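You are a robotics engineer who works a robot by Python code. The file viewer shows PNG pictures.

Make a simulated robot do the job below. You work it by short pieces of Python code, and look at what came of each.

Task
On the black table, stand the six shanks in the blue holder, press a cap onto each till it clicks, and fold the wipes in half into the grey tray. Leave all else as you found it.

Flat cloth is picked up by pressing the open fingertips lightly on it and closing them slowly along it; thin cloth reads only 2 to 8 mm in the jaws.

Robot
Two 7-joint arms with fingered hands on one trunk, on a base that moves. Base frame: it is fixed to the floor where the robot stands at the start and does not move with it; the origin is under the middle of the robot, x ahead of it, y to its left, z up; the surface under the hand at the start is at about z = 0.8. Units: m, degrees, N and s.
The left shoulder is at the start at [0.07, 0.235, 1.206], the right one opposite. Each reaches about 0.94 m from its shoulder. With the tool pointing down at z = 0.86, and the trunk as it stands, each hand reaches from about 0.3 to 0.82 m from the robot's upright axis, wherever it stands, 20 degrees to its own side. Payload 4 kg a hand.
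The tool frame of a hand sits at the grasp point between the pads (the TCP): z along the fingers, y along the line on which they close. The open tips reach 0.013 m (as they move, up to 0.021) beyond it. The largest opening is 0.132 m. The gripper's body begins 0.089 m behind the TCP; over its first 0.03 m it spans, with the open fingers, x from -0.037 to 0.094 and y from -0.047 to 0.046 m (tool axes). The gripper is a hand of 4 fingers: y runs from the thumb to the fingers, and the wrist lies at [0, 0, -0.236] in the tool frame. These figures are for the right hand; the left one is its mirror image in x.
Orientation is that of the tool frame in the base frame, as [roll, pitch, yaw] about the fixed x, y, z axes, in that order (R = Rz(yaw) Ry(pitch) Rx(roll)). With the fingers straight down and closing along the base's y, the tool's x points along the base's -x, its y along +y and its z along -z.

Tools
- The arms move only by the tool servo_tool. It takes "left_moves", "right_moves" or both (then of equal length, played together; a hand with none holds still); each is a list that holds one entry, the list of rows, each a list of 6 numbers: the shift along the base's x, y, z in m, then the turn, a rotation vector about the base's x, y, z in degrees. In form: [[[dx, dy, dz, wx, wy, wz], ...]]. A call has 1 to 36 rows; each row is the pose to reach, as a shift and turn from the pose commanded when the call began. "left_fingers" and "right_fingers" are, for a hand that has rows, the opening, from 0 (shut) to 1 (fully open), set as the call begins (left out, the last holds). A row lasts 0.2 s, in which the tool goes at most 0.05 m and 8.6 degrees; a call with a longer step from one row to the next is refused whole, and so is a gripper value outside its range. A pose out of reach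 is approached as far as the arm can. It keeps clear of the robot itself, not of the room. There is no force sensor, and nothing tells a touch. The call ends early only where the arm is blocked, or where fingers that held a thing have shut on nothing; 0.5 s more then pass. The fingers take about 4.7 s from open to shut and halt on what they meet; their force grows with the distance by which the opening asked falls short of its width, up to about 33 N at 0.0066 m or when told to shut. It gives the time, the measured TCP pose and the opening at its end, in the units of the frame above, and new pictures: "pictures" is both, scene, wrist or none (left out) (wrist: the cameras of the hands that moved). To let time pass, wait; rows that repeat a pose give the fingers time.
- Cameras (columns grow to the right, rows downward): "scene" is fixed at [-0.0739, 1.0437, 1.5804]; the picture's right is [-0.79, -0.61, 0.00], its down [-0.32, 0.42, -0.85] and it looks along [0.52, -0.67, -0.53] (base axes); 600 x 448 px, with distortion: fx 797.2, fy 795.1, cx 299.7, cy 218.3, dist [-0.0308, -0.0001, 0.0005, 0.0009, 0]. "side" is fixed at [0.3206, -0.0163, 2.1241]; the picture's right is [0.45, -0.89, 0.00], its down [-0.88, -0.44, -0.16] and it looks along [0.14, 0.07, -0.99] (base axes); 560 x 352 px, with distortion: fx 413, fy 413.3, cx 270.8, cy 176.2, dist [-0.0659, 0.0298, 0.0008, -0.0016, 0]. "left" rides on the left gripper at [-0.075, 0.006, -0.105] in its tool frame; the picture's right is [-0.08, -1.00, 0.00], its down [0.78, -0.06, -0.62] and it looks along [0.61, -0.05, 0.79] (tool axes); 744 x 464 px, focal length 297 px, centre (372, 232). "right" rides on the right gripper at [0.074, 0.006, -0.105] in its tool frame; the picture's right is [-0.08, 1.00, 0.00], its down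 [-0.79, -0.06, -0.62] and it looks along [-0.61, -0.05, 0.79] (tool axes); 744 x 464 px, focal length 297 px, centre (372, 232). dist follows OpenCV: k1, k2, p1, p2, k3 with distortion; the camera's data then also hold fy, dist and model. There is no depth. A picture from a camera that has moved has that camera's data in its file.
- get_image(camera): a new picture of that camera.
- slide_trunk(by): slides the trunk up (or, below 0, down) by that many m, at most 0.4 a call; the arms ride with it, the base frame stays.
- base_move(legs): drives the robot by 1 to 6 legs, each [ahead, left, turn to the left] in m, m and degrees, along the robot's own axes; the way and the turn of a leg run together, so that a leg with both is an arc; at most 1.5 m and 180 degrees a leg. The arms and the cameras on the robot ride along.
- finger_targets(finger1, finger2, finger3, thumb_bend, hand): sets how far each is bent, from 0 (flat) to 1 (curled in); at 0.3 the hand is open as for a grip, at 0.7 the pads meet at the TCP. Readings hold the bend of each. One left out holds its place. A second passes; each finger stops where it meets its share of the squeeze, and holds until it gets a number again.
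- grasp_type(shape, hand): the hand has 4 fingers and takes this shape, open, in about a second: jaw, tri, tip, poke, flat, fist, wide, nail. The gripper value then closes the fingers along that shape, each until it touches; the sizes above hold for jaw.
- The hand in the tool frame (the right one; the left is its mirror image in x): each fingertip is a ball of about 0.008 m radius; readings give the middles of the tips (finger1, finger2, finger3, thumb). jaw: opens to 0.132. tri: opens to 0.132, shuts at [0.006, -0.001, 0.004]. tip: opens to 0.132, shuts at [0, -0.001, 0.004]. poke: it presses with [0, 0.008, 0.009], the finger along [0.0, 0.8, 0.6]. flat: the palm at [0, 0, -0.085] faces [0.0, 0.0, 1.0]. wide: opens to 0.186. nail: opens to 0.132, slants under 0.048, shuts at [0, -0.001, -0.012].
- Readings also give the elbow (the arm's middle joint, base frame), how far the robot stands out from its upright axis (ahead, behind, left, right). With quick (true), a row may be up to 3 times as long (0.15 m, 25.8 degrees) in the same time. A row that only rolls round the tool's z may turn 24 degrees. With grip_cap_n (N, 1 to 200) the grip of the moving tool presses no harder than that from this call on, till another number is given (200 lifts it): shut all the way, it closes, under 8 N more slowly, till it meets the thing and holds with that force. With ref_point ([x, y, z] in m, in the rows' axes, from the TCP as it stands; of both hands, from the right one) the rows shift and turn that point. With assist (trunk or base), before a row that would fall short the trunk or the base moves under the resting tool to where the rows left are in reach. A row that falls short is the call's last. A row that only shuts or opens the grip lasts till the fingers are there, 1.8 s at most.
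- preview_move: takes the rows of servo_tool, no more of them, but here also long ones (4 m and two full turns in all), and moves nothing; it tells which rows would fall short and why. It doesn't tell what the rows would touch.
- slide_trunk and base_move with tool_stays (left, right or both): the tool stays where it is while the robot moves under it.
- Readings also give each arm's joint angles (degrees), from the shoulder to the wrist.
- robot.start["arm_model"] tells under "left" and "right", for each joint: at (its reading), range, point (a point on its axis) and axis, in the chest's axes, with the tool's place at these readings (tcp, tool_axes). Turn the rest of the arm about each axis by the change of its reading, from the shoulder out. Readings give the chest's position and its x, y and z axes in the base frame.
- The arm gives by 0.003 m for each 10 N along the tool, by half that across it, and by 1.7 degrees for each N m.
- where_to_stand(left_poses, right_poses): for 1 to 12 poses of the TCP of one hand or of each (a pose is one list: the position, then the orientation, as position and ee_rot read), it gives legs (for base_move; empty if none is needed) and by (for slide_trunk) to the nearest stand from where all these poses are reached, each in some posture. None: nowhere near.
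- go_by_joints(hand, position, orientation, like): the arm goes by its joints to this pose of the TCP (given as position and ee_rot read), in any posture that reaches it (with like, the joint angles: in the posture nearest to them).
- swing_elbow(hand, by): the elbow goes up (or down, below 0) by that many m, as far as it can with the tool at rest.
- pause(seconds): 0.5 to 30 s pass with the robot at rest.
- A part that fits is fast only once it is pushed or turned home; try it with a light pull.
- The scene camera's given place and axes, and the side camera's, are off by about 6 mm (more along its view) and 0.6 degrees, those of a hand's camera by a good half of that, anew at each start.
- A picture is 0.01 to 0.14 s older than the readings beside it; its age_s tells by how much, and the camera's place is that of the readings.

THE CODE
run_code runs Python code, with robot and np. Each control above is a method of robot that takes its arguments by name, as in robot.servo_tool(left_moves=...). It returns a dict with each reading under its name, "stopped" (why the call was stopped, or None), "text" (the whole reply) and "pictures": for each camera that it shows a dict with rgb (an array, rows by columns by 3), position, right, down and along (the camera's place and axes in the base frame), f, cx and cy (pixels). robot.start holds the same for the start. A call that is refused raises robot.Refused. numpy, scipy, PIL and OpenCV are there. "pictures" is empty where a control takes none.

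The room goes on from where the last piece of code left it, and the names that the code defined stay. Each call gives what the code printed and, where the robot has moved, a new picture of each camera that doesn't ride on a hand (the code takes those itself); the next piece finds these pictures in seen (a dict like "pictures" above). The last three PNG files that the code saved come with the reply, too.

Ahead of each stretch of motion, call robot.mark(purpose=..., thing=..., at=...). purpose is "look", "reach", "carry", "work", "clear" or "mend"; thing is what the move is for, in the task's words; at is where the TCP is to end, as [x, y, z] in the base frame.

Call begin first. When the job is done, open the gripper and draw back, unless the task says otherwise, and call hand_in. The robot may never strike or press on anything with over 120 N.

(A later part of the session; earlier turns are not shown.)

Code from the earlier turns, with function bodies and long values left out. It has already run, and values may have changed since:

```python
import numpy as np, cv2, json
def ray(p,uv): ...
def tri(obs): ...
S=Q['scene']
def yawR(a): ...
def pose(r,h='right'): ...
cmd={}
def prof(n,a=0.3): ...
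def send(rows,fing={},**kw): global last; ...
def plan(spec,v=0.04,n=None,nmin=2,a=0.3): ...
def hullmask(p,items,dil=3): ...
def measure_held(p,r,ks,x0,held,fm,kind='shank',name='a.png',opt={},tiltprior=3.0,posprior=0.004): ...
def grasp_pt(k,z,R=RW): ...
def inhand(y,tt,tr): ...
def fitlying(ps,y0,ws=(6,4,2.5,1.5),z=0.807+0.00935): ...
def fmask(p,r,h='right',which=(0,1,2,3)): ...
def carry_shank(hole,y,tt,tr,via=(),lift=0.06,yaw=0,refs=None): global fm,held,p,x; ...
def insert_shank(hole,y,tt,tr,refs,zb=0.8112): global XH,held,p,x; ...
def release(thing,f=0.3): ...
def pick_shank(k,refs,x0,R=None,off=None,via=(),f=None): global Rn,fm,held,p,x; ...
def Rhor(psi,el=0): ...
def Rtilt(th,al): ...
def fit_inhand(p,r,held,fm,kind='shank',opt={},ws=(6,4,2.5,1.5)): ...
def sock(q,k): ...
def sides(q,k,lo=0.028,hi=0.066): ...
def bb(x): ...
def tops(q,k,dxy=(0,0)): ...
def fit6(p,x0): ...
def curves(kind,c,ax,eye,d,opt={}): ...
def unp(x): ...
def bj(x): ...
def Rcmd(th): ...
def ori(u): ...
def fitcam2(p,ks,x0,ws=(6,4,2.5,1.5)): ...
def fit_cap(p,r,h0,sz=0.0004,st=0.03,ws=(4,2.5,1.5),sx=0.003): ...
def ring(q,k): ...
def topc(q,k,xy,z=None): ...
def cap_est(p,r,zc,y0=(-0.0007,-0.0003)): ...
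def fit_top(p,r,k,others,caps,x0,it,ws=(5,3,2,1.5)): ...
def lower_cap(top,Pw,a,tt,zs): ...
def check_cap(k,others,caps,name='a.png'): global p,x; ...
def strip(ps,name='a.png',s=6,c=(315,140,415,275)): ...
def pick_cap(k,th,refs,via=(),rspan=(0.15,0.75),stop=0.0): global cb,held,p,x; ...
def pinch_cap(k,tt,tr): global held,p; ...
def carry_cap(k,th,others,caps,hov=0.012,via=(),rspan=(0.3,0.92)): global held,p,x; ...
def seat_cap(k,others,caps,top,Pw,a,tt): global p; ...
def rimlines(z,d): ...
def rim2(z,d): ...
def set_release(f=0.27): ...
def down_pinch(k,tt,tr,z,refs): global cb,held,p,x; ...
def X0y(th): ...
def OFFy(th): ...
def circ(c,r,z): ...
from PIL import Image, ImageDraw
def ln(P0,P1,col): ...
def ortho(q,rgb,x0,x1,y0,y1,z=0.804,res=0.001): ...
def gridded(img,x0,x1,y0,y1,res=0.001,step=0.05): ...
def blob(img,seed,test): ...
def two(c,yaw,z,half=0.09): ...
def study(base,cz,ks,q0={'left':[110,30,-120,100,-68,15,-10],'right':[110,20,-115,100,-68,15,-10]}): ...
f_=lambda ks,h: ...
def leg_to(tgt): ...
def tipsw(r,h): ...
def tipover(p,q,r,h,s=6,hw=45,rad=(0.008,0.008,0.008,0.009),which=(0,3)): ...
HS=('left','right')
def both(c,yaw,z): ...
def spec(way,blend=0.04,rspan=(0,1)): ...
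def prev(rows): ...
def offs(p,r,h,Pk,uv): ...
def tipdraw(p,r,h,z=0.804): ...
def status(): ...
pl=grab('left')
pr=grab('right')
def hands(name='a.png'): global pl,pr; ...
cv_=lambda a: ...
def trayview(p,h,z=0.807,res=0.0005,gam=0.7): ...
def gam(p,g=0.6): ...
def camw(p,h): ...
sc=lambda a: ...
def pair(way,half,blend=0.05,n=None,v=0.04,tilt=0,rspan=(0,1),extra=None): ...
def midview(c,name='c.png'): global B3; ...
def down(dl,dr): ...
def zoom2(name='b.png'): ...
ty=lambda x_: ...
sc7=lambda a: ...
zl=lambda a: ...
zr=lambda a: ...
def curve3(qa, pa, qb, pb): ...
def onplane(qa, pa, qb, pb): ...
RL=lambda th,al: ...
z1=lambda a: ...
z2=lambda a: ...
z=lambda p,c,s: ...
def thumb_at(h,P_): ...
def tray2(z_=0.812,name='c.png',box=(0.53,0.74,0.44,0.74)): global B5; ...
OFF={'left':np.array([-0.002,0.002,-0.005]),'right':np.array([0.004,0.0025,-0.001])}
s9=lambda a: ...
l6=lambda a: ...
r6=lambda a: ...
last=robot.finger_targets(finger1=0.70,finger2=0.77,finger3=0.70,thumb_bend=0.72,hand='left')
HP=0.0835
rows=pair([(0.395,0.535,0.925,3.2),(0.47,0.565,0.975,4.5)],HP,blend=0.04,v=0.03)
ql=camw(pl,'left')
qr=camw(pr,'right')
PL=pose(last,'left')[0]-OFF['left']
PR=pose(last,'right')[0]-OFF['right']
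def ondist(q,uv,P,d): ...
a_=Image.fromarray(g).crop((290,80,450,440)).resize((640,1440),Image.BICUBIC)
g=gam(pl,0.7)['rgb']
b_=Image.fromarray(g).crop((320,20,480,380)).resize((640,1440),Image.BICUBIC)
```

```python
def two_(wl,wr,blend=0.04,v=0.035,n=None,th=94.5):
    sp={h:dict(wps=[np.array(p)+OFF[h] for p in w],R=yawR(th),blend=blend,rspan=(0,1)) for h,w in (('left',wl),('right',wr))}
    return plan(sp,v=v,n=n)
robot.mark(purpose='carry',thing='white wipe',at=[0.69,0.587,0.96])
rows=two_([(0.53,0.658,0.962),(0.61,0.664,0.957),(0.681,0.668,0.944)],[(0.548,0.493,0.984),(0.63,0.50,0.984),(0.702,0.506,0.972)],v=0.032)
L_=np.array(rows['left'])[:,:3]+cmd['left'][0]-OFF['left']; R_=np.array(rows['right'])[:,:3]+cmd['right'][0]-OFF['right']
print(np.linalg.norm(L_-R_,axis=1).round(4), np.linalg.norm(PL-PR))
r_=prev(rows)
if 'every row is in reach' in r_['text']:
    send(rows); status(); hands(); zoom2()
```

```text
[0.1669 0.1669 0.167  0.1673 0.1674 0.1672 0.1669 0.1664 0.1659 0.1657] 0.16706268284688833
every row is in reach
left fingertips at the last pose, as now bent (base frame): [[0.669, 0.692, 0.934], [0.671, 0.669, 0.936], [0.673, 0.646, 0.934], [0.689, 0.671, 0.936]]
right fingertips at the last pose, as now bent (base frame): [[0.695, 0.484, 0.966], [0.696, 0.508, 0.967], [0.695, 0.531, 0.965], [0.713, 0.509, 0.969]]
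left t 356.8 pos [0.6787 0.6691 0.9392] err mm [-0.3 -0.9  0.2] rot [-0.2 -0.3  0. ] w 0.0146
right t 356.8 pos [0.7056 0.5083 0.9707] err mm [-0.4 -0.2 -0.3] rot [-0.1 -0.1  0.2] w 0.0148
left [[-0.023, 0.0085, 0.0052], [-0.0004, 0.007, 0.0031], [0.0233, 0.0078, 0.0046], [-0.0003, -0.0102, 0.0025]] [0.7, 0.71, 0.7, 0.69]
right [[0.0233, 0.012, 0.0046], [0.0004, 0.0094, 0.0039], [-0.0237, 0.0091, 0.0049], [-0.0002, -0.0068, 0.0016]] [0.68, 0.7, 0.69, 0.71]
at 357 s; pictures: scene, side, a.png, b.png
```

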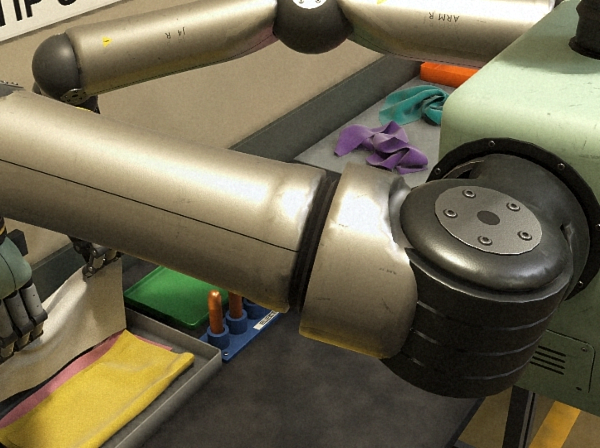

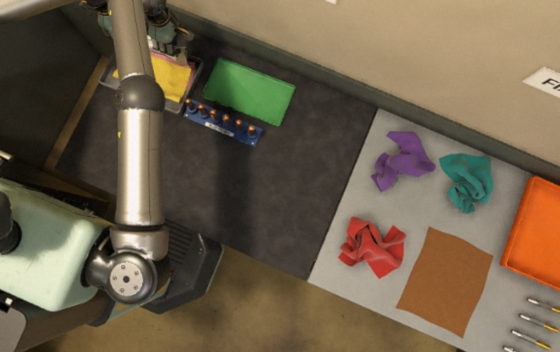

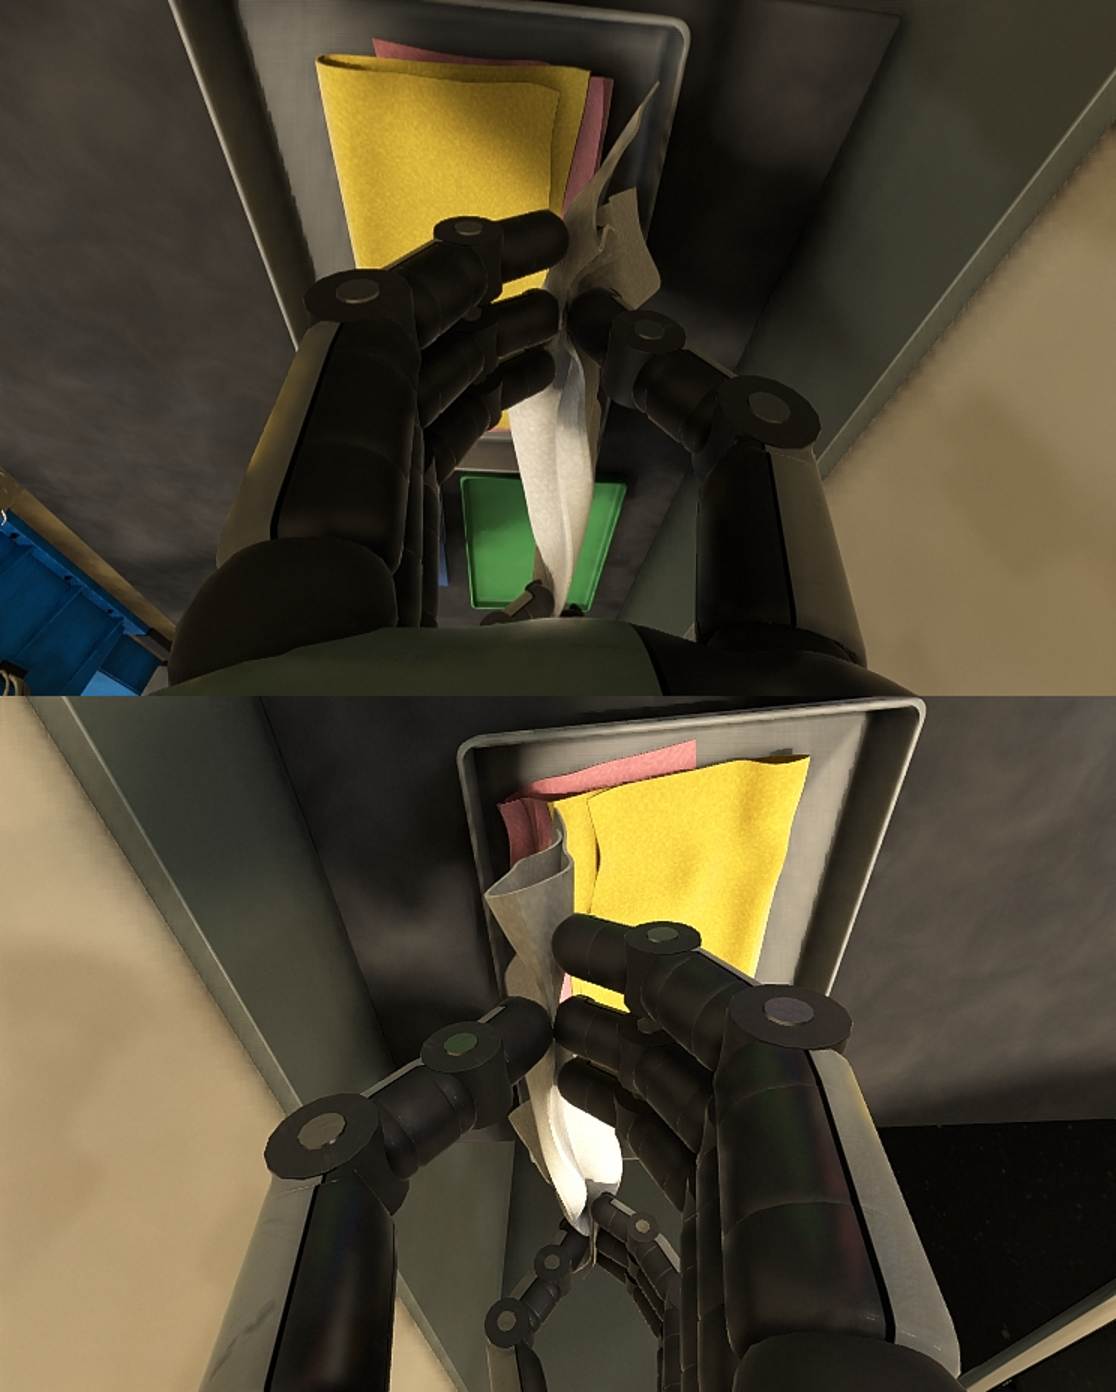

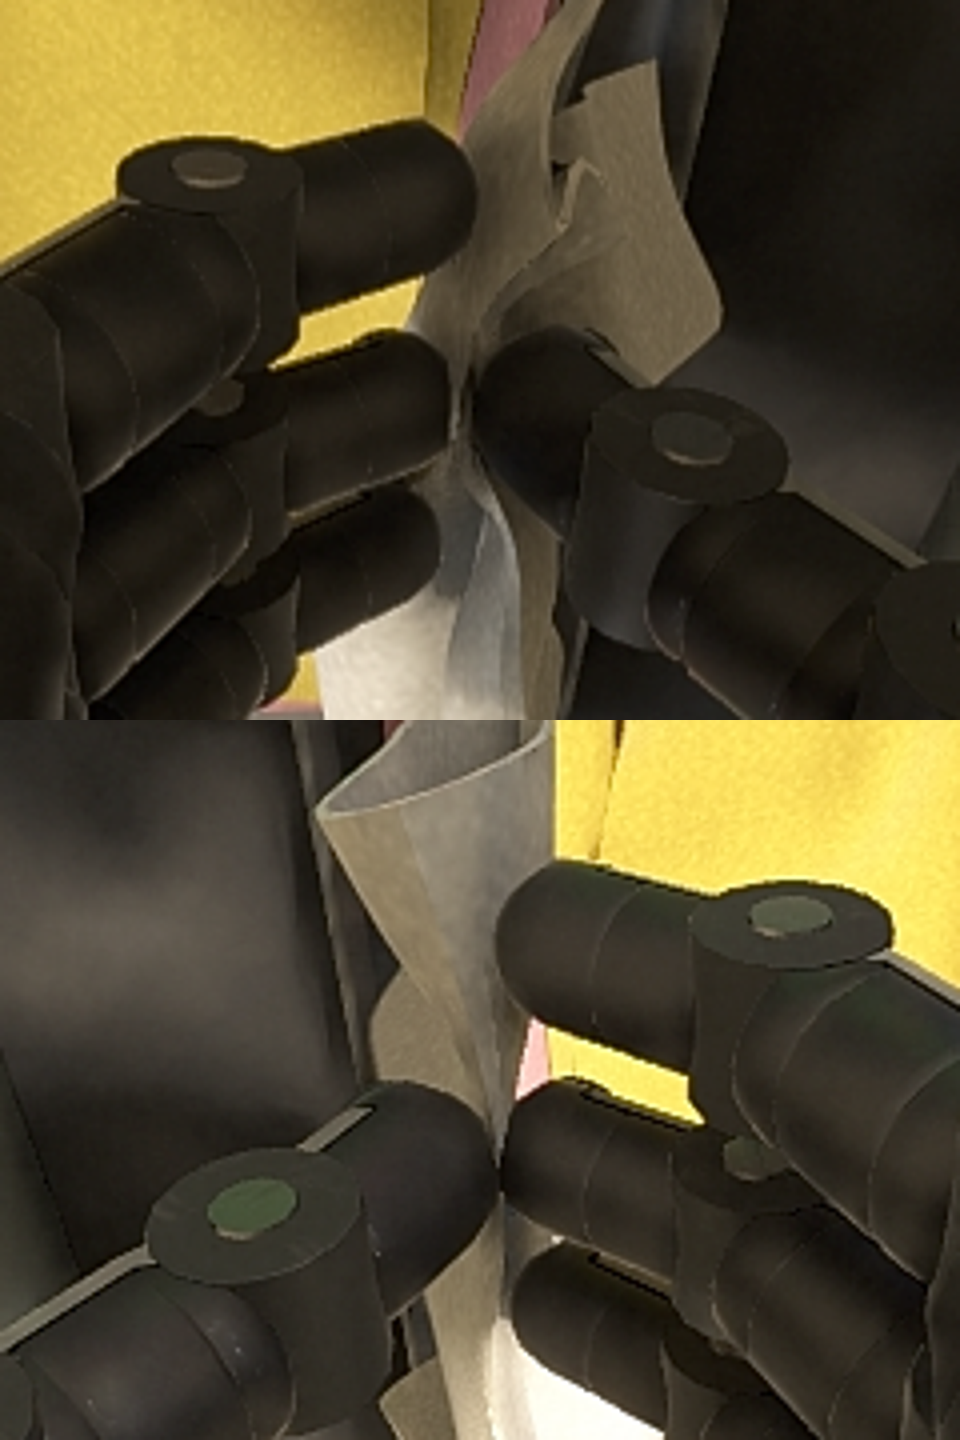

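```python
ql=camw(pl,'left'); qr=camw(pr,'right')
PL=pose(last,'left')[0]-OFF['left']; PR=pose(last,'right')[0]-OFF['right']; print(PL,PR)
for d in (0.10,0.11,0.12): print('A',d,ondist(ql,(657/1.5,81/1.5),PL,d))
for d in (0.075,0.085): print('B',d,ondist(ql,(636/1.5,188/1.5),PL,d))
print('pleat',tri([(ql,(660/1.5,285/1.5)),(qr,(509/1.5,(1116-696)/1.5))]))
print('C',tri([(S,(126,329)),(qr,(556/1.5,(808-696)/1.5))]))
g=gam(pr,0.7)['rgb']; a_=Image.fromarray(g).crop((310,50,430,170)).resize((840,840),Image.BICUBIC)
b_=Image.fromarray(gam(seen['scene'],0.7)['rgb']).crop((0,230,210,440)).resize((840,840),Image.BICUBIC)
Image.fromarray(np.hstack([np.array(b_),np.array(a_)])).save('b.png')
for u in (0,30,60,90,120):
    v=400+(329-400)*u/126
    o,d=ray(S,(u,v)); 
    for xx in (0.68,0.70): print(u,xx,(o+d*(xx-o[0])/d[0]).round(3),end=' ')
    print()
```

```text
[0.6807 0.6671 0.9442] [0.7016 0.5058 0.9717]
A 0.1 [0.7071 0.7244 0.8666]
A 0.11 [0.7098 0.7232 0.8542]
A 0.12 [0.7123 0.7221 0.8423]
B 0.075 [0.7071 0.6899 0.8778]
B 0.085 [0.7096 0.6865 0.8667]
pleat (array([0.7305, 0.6465, 0.8712]), [0.0007, 0.0007])
C (array([0.6995, 0.4758, 0.8263]), [0.0001, 0.0001])
0 0.68 [0.68  0.697 0.866] 0 0.7 [0.7   0.688 0.847] 
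30 0.68 [0.68  0.653 0.861] 30 0.7 [0.7   0.642 0.842] 
60 0.68 [0.68  0.606 0.857] 60 0.7 [0.7   0.594 0.838] 
90 0.68 [0.68  0.555 0.852] 90 0.7 [0.7   0.542 0.832] 
120 0.68 [0.68  0.502 0.846] 120 0.7 [0.7   0.487 0.827]
at 357 s; pictures: b.png
```

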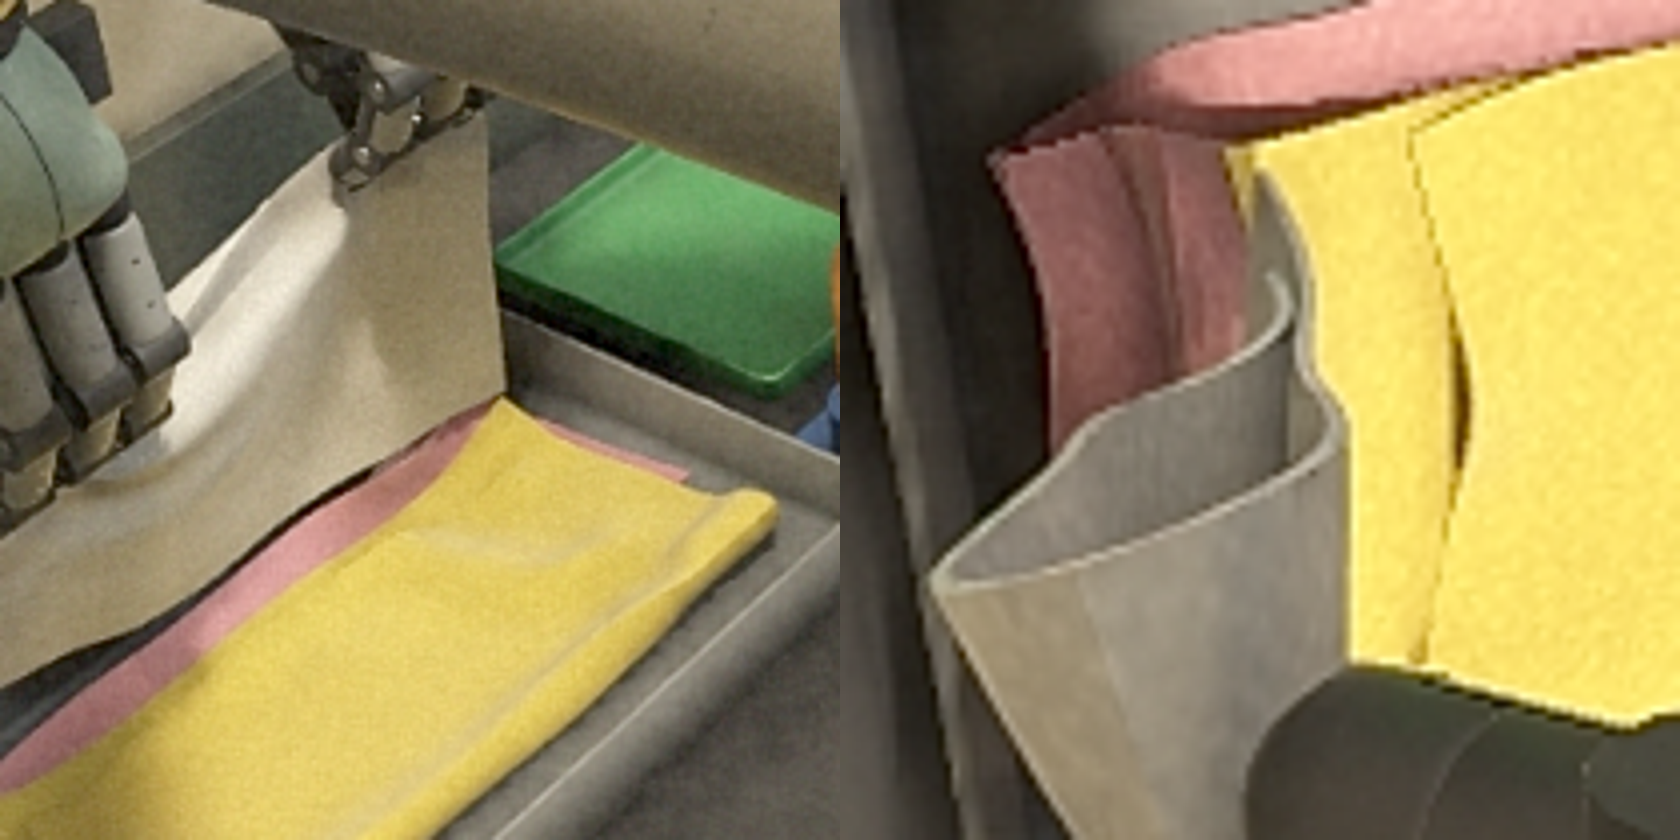

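```python
wl=[(0.667,0.6645,0.929),(0.662,0.663,0.900),(0.648,0.6625,0.885),(0.627,0.662,0.863),(0.605,0.661,0.839)]
wr=[(0.694,0.505,0.964),(0.688,0.504,0.935),(0.667,0.502,0.913),(0.632,0.499,0.880),(0.590,0.4965,0.840)]
from scipy.interpolate import PchipInterpolator as PC
WL=np.vstack([PL,wl]); WR=np.vstack([PR,wr])
s_=np.r_[0,np.cumsum(np.linalg.norm(np.diff((WL+WR)/2,axis=0),axis=1))]; s_/=s_[-1]
u_=prof(10,0.3)
L_=PC(s_,WL)(u_); R_=PC(s_,WR)(u_)
print(np.linalg.norm(L_-R_,axis=1).round(4))
rows={h:[np.r_[p+OFF[h]-cmd[h][0],0,0,0] for p in W] for h,W in (('left',L_),('right',R_))}
robot.mark(purpose='work',thing='white wipe',at=[0.598,0.579,0.84])
r_=prev(rows)
if 'every row is in reach' in r_['text']:
    send(rows); status(); hands(); tray2(0.822,'t.png',box=(0.50,0.76,0.42,0.76))
```

```text
[0.1651 0.1656 0.1651 0.1644 0.1639 0.1639 0.164  0.1644 0.1649 0.1652]
every row is in reach
left fingertips at the last pose, as now bent (base frame): [[0.593, 0.685, 0.829], [0.595, 0.662, 0.831], [0.597, 0.639, 0.829], [0.613, 0.664, 0.831]]
right fingertips at the last pose, as now bent (base frame): [[0.583, 0.475, 0.834], [0.585, 0.498, 0.835], [0.583, 0.521, 0.833], [0.601, 0.499, 0.837]]
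left t 360.0 pos [0.6027 0.6629 0.834 ] err mm [-0.3 -0.1  0. ] rot [-0.3 -0.3  0.1] w 0.0146
right t 360.0 pos [0.5947 0.4986 0.839 ] err mm [ 0.7 -0.4  0. ] rot [-0.2 -0.1 -0.1] w 0.0148
left [[-0.023, 0.0085, 0.0052], [-0.0004, 0.007, 0.0031], [0.0233, 0.0078, 0.0046], [-0.0003, -0.0102, 0.0025]] [0.7, 0.71, 0.7, 0.69]
right [[0.0233, 0.012, 0.0046], [0.0001, 0.0086, 0.003], [-0.0237, 0.0091, 0.0049], [-0.0002, -0.0068, 0.0016]] [0.68, 0.7, 0.69, 0.71]
at 360 s; pictures: scene, side, a.png, t.png
```

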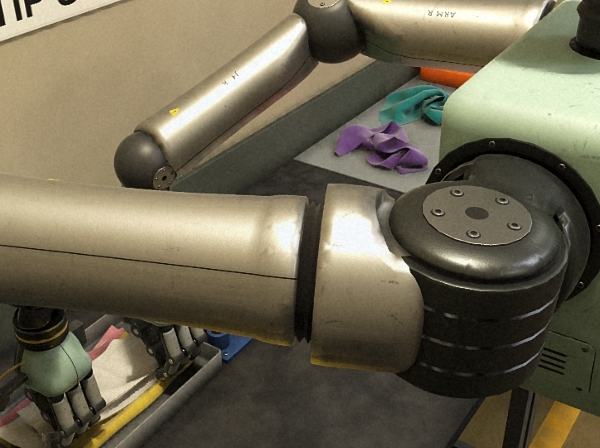

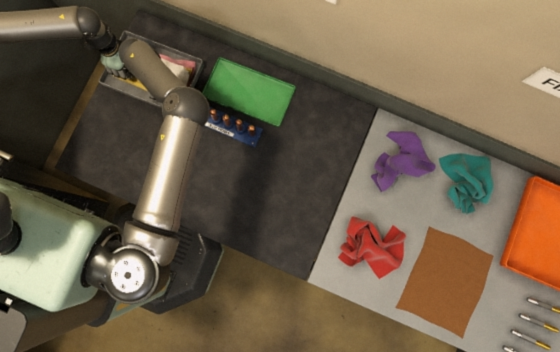

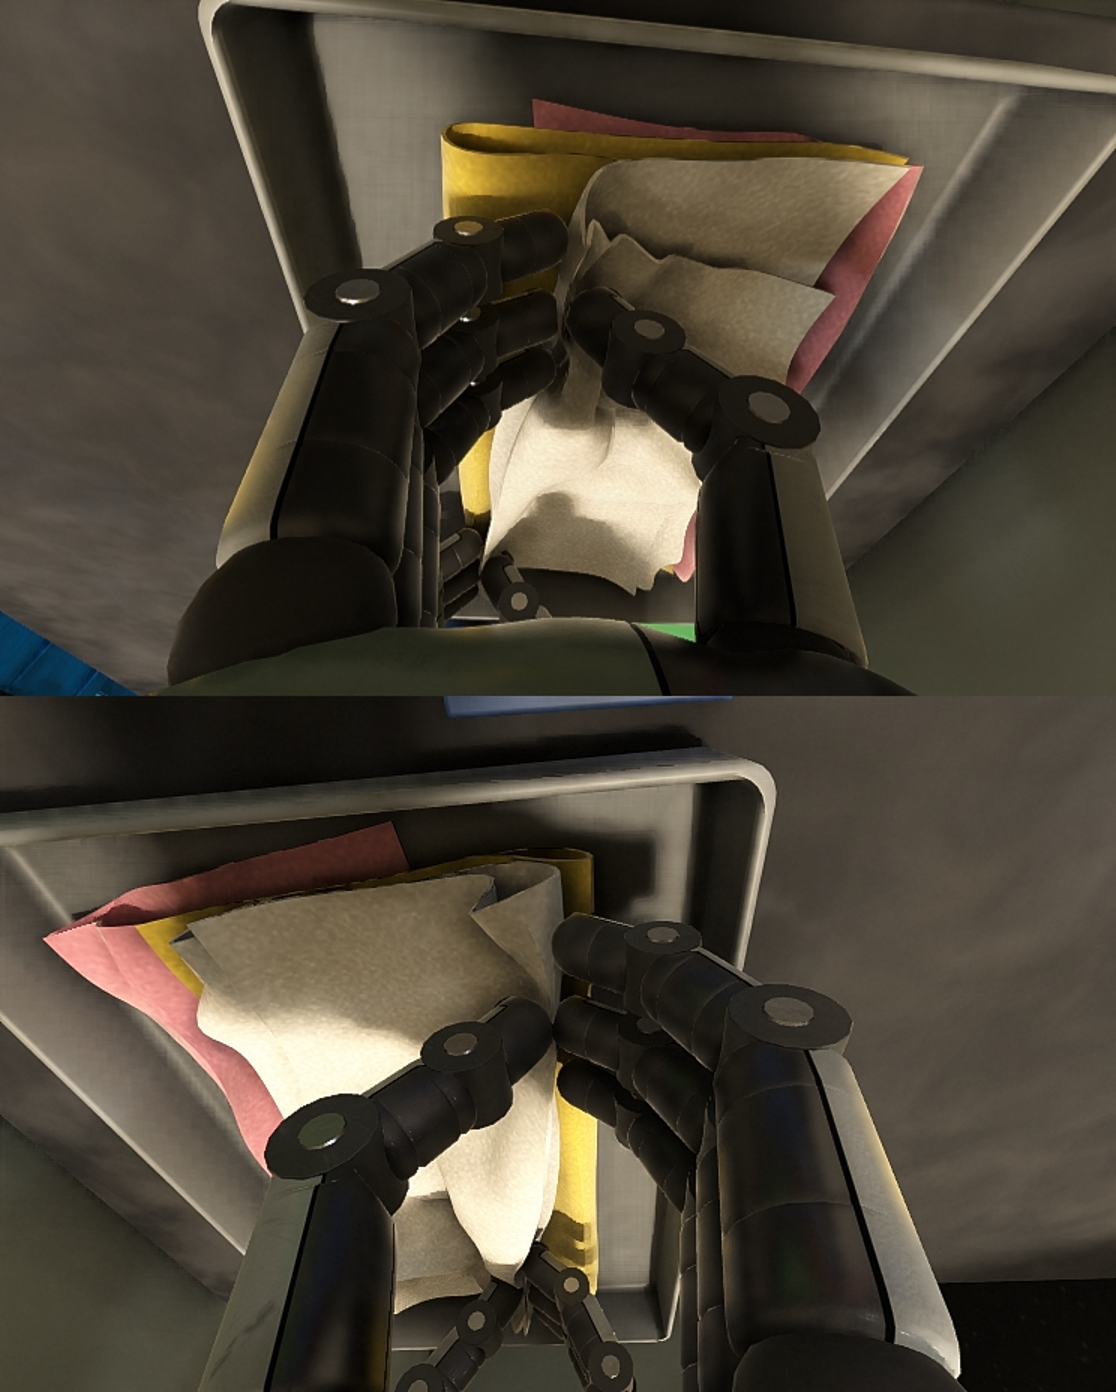

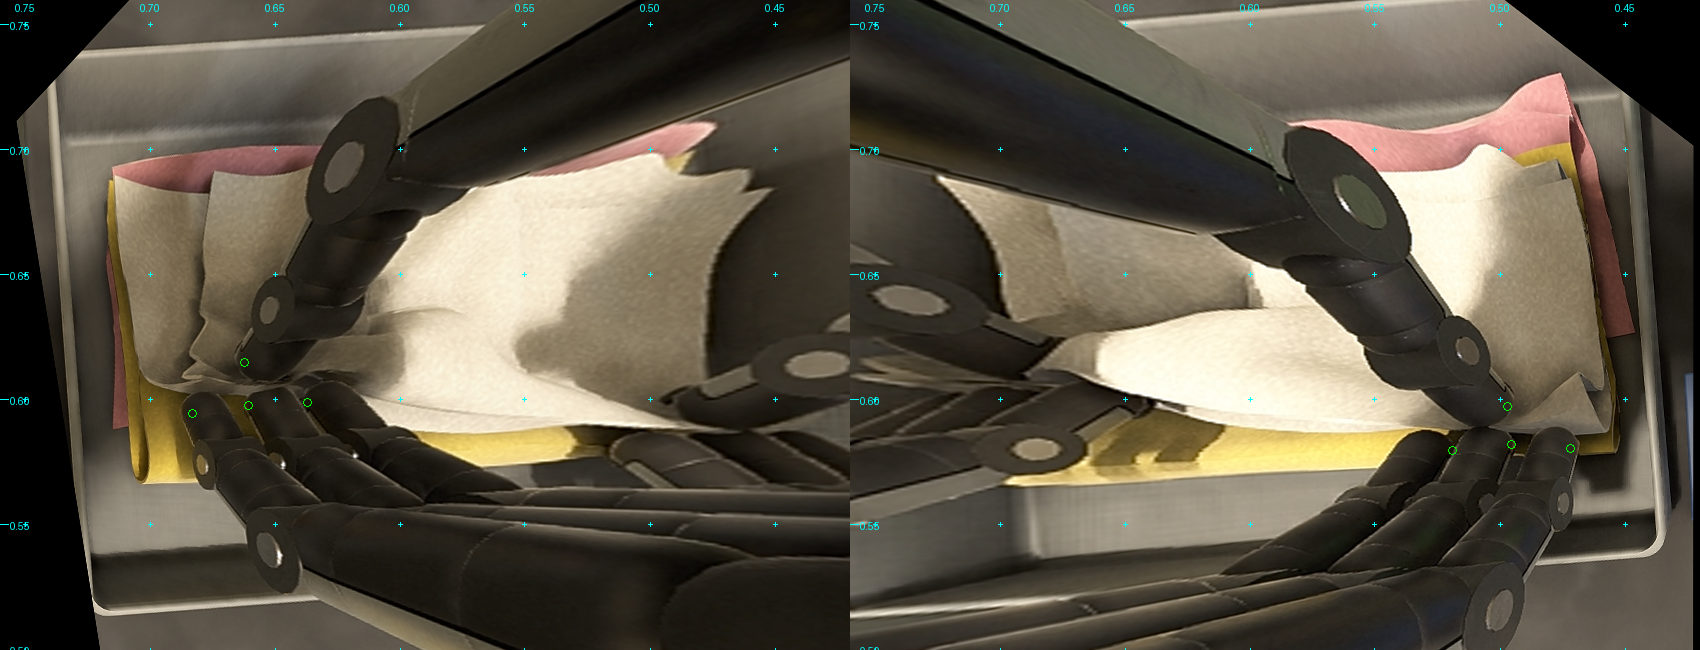

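```python
robot.mark(purpose='clear',thing='white wipe',at=[0.56,0.579,0.885])
seq=[(0,0),(0,0),(-.002,.003),(-.005,.008),(-.009,.013),(-.014,.015),(-.022,.016),(-.034,.017),(-.046,.022),(-.049,.036),(-.040,.048)]
rows={h:[[dx,dx*0.078,dz,0,0,0] for dx,dz in seq] for h in HS}
send(rows,{'left':0.3,'right':0.3}); status(); hands(); tray2(0.822,'t.png',box=(0.50,0.76,0.42,0.76))
```

```text
left t 363.5 pos [0.5628 0.6601 0.882 ] err mm [-0.2  0.2  0. ] rot [-0.3 -0.3  0.1] w 0.0398
right t 363.5 pos [0.5537 0.4949 0.887 ] err mm [-0.3 -1.   0. ] rot [-0.1 -0.   0. ] w 0.0395
left [[-0.0227, 0.0277, 0.0044], [0.0007, 0.0274, 0.0048], [0.023, 0.0277, 0.0042], [0.0001, -0.0293, 0.0033]] [0.58, 0.58, 0.58, 0.58]
right [[0.0225, 0.0268, 0.0048], [0.0, 0.0276, 0.0048], [-0.0227, 0.0268, 0.0047], [-0.0003, -0.0288, 0.0043]] [0.58, 0.58, 0.58, 0.58]
at 363 s; pictures: scene, side, a.png, t.png
```

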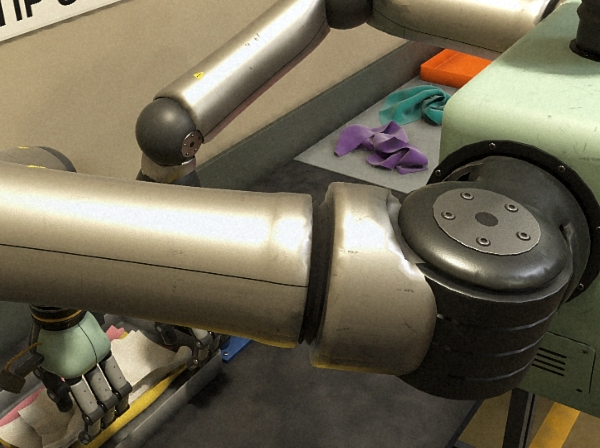

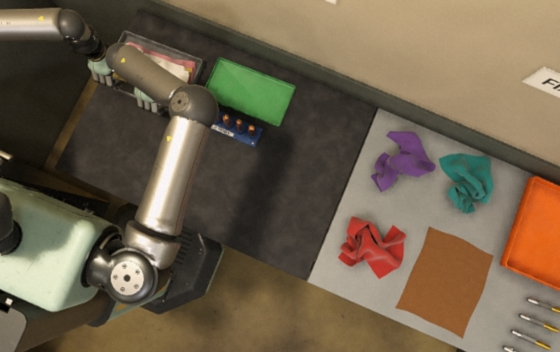

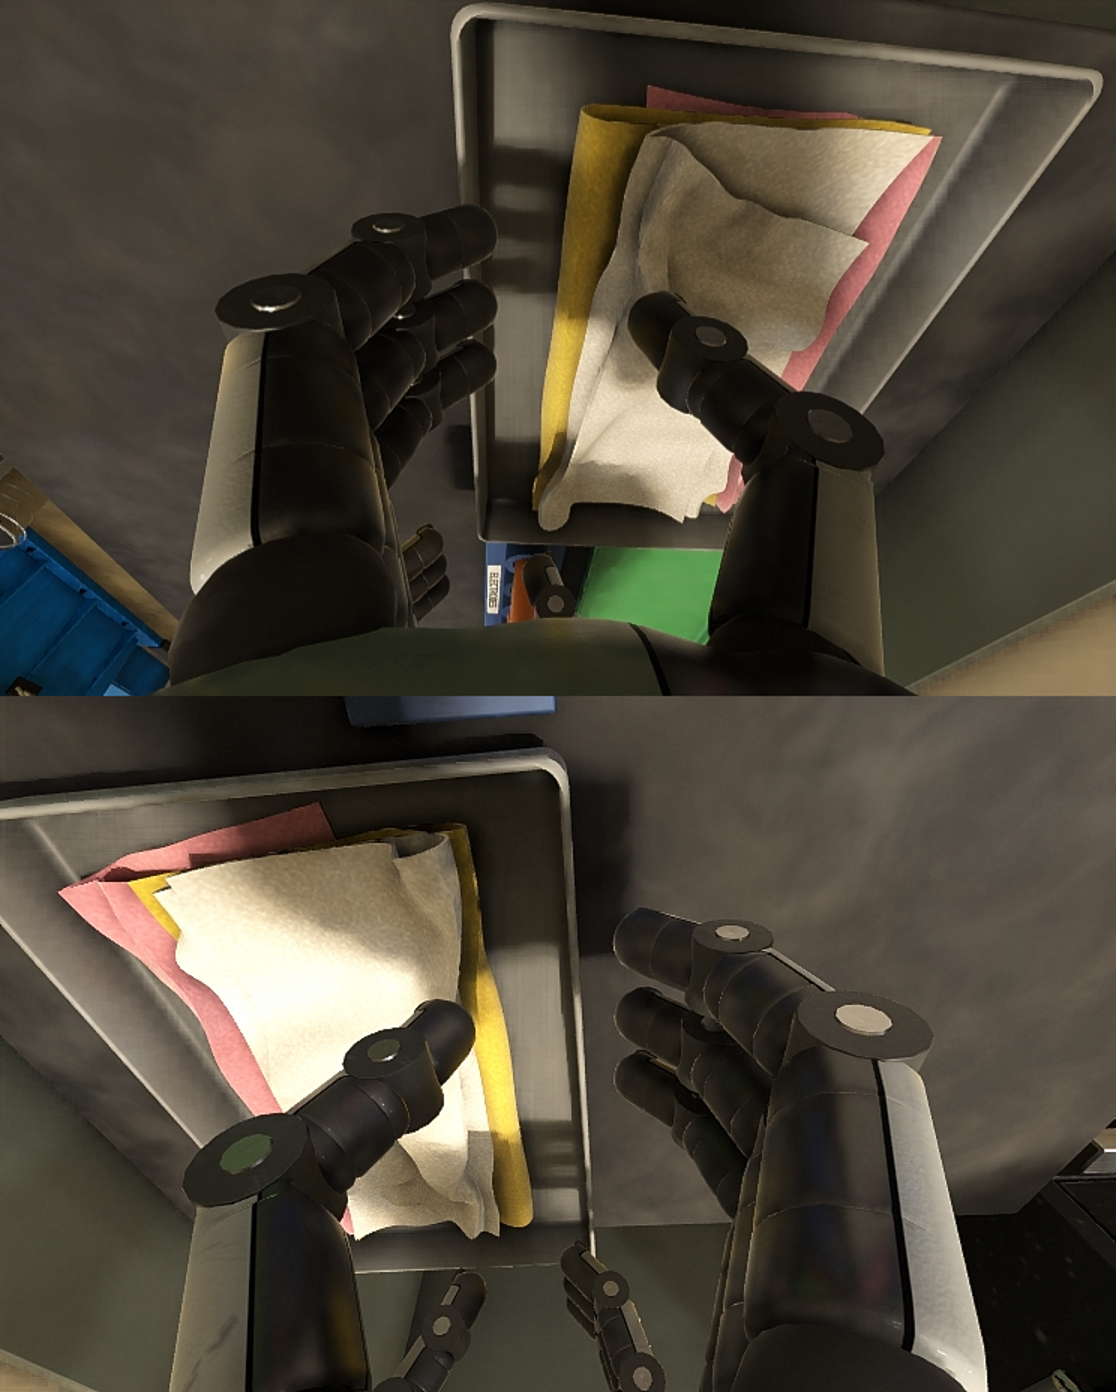

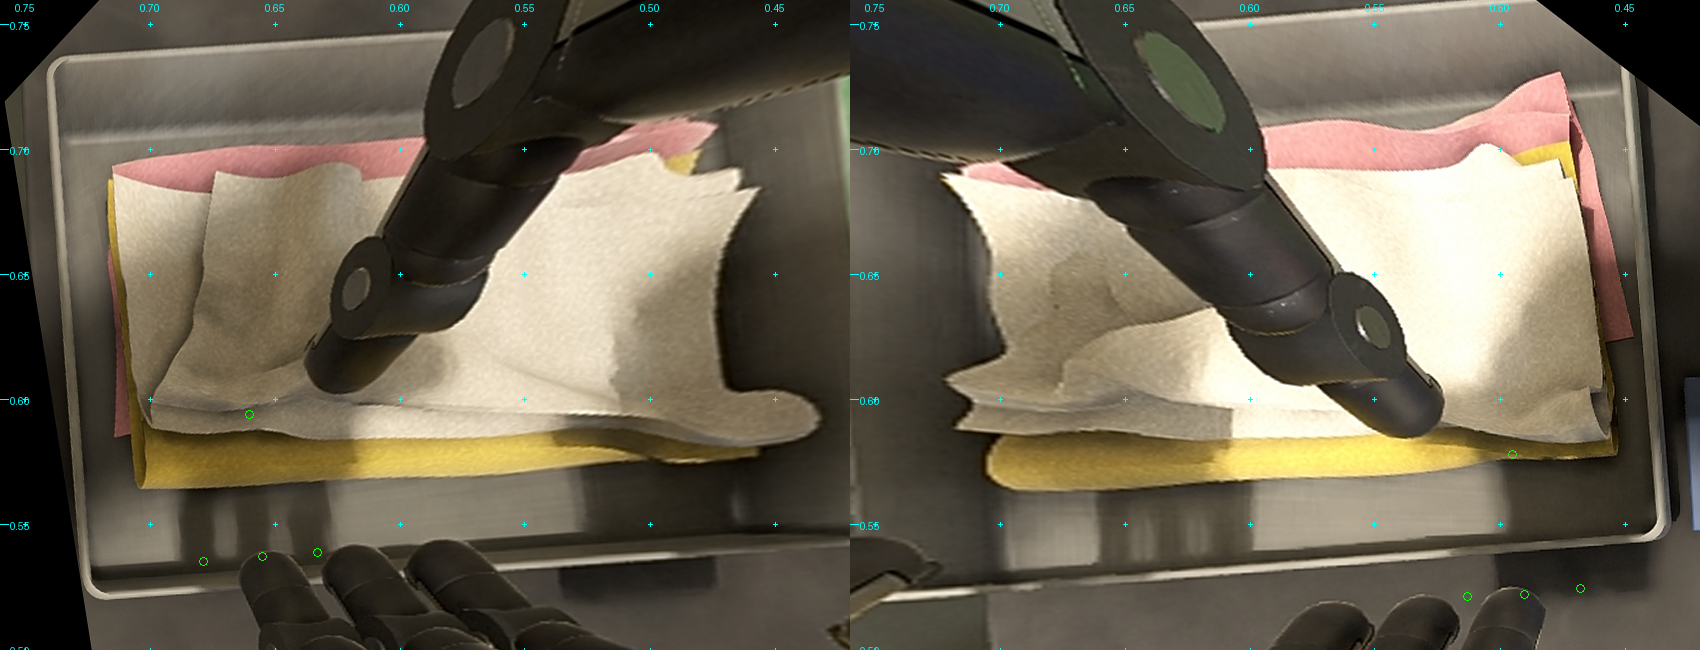

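```python
ql=camw(pl,'left'); qr=camw(pr,'right')
a_=Image.fromarray(gam(pl,0.9)['rgb']).crop((330,40,660,380)).resize((1320,1360),Image.BICUBIC); a_.save('a.png')
b_=Image.fromarray(gam(pr,1.3)['rgb']).crop((30,50,380,400)).resize((1400,1400),Image.BICUBIC); b_.save('b.png')
Image.fromarray(gam(seen['scene'],0.9)['rgb']).crop((0,300,240,448)).resize((1440,888),Image.BICUBIC).save('s.png')
```

```text
at 363 s; pictures: a.png, b.png, s.png
```

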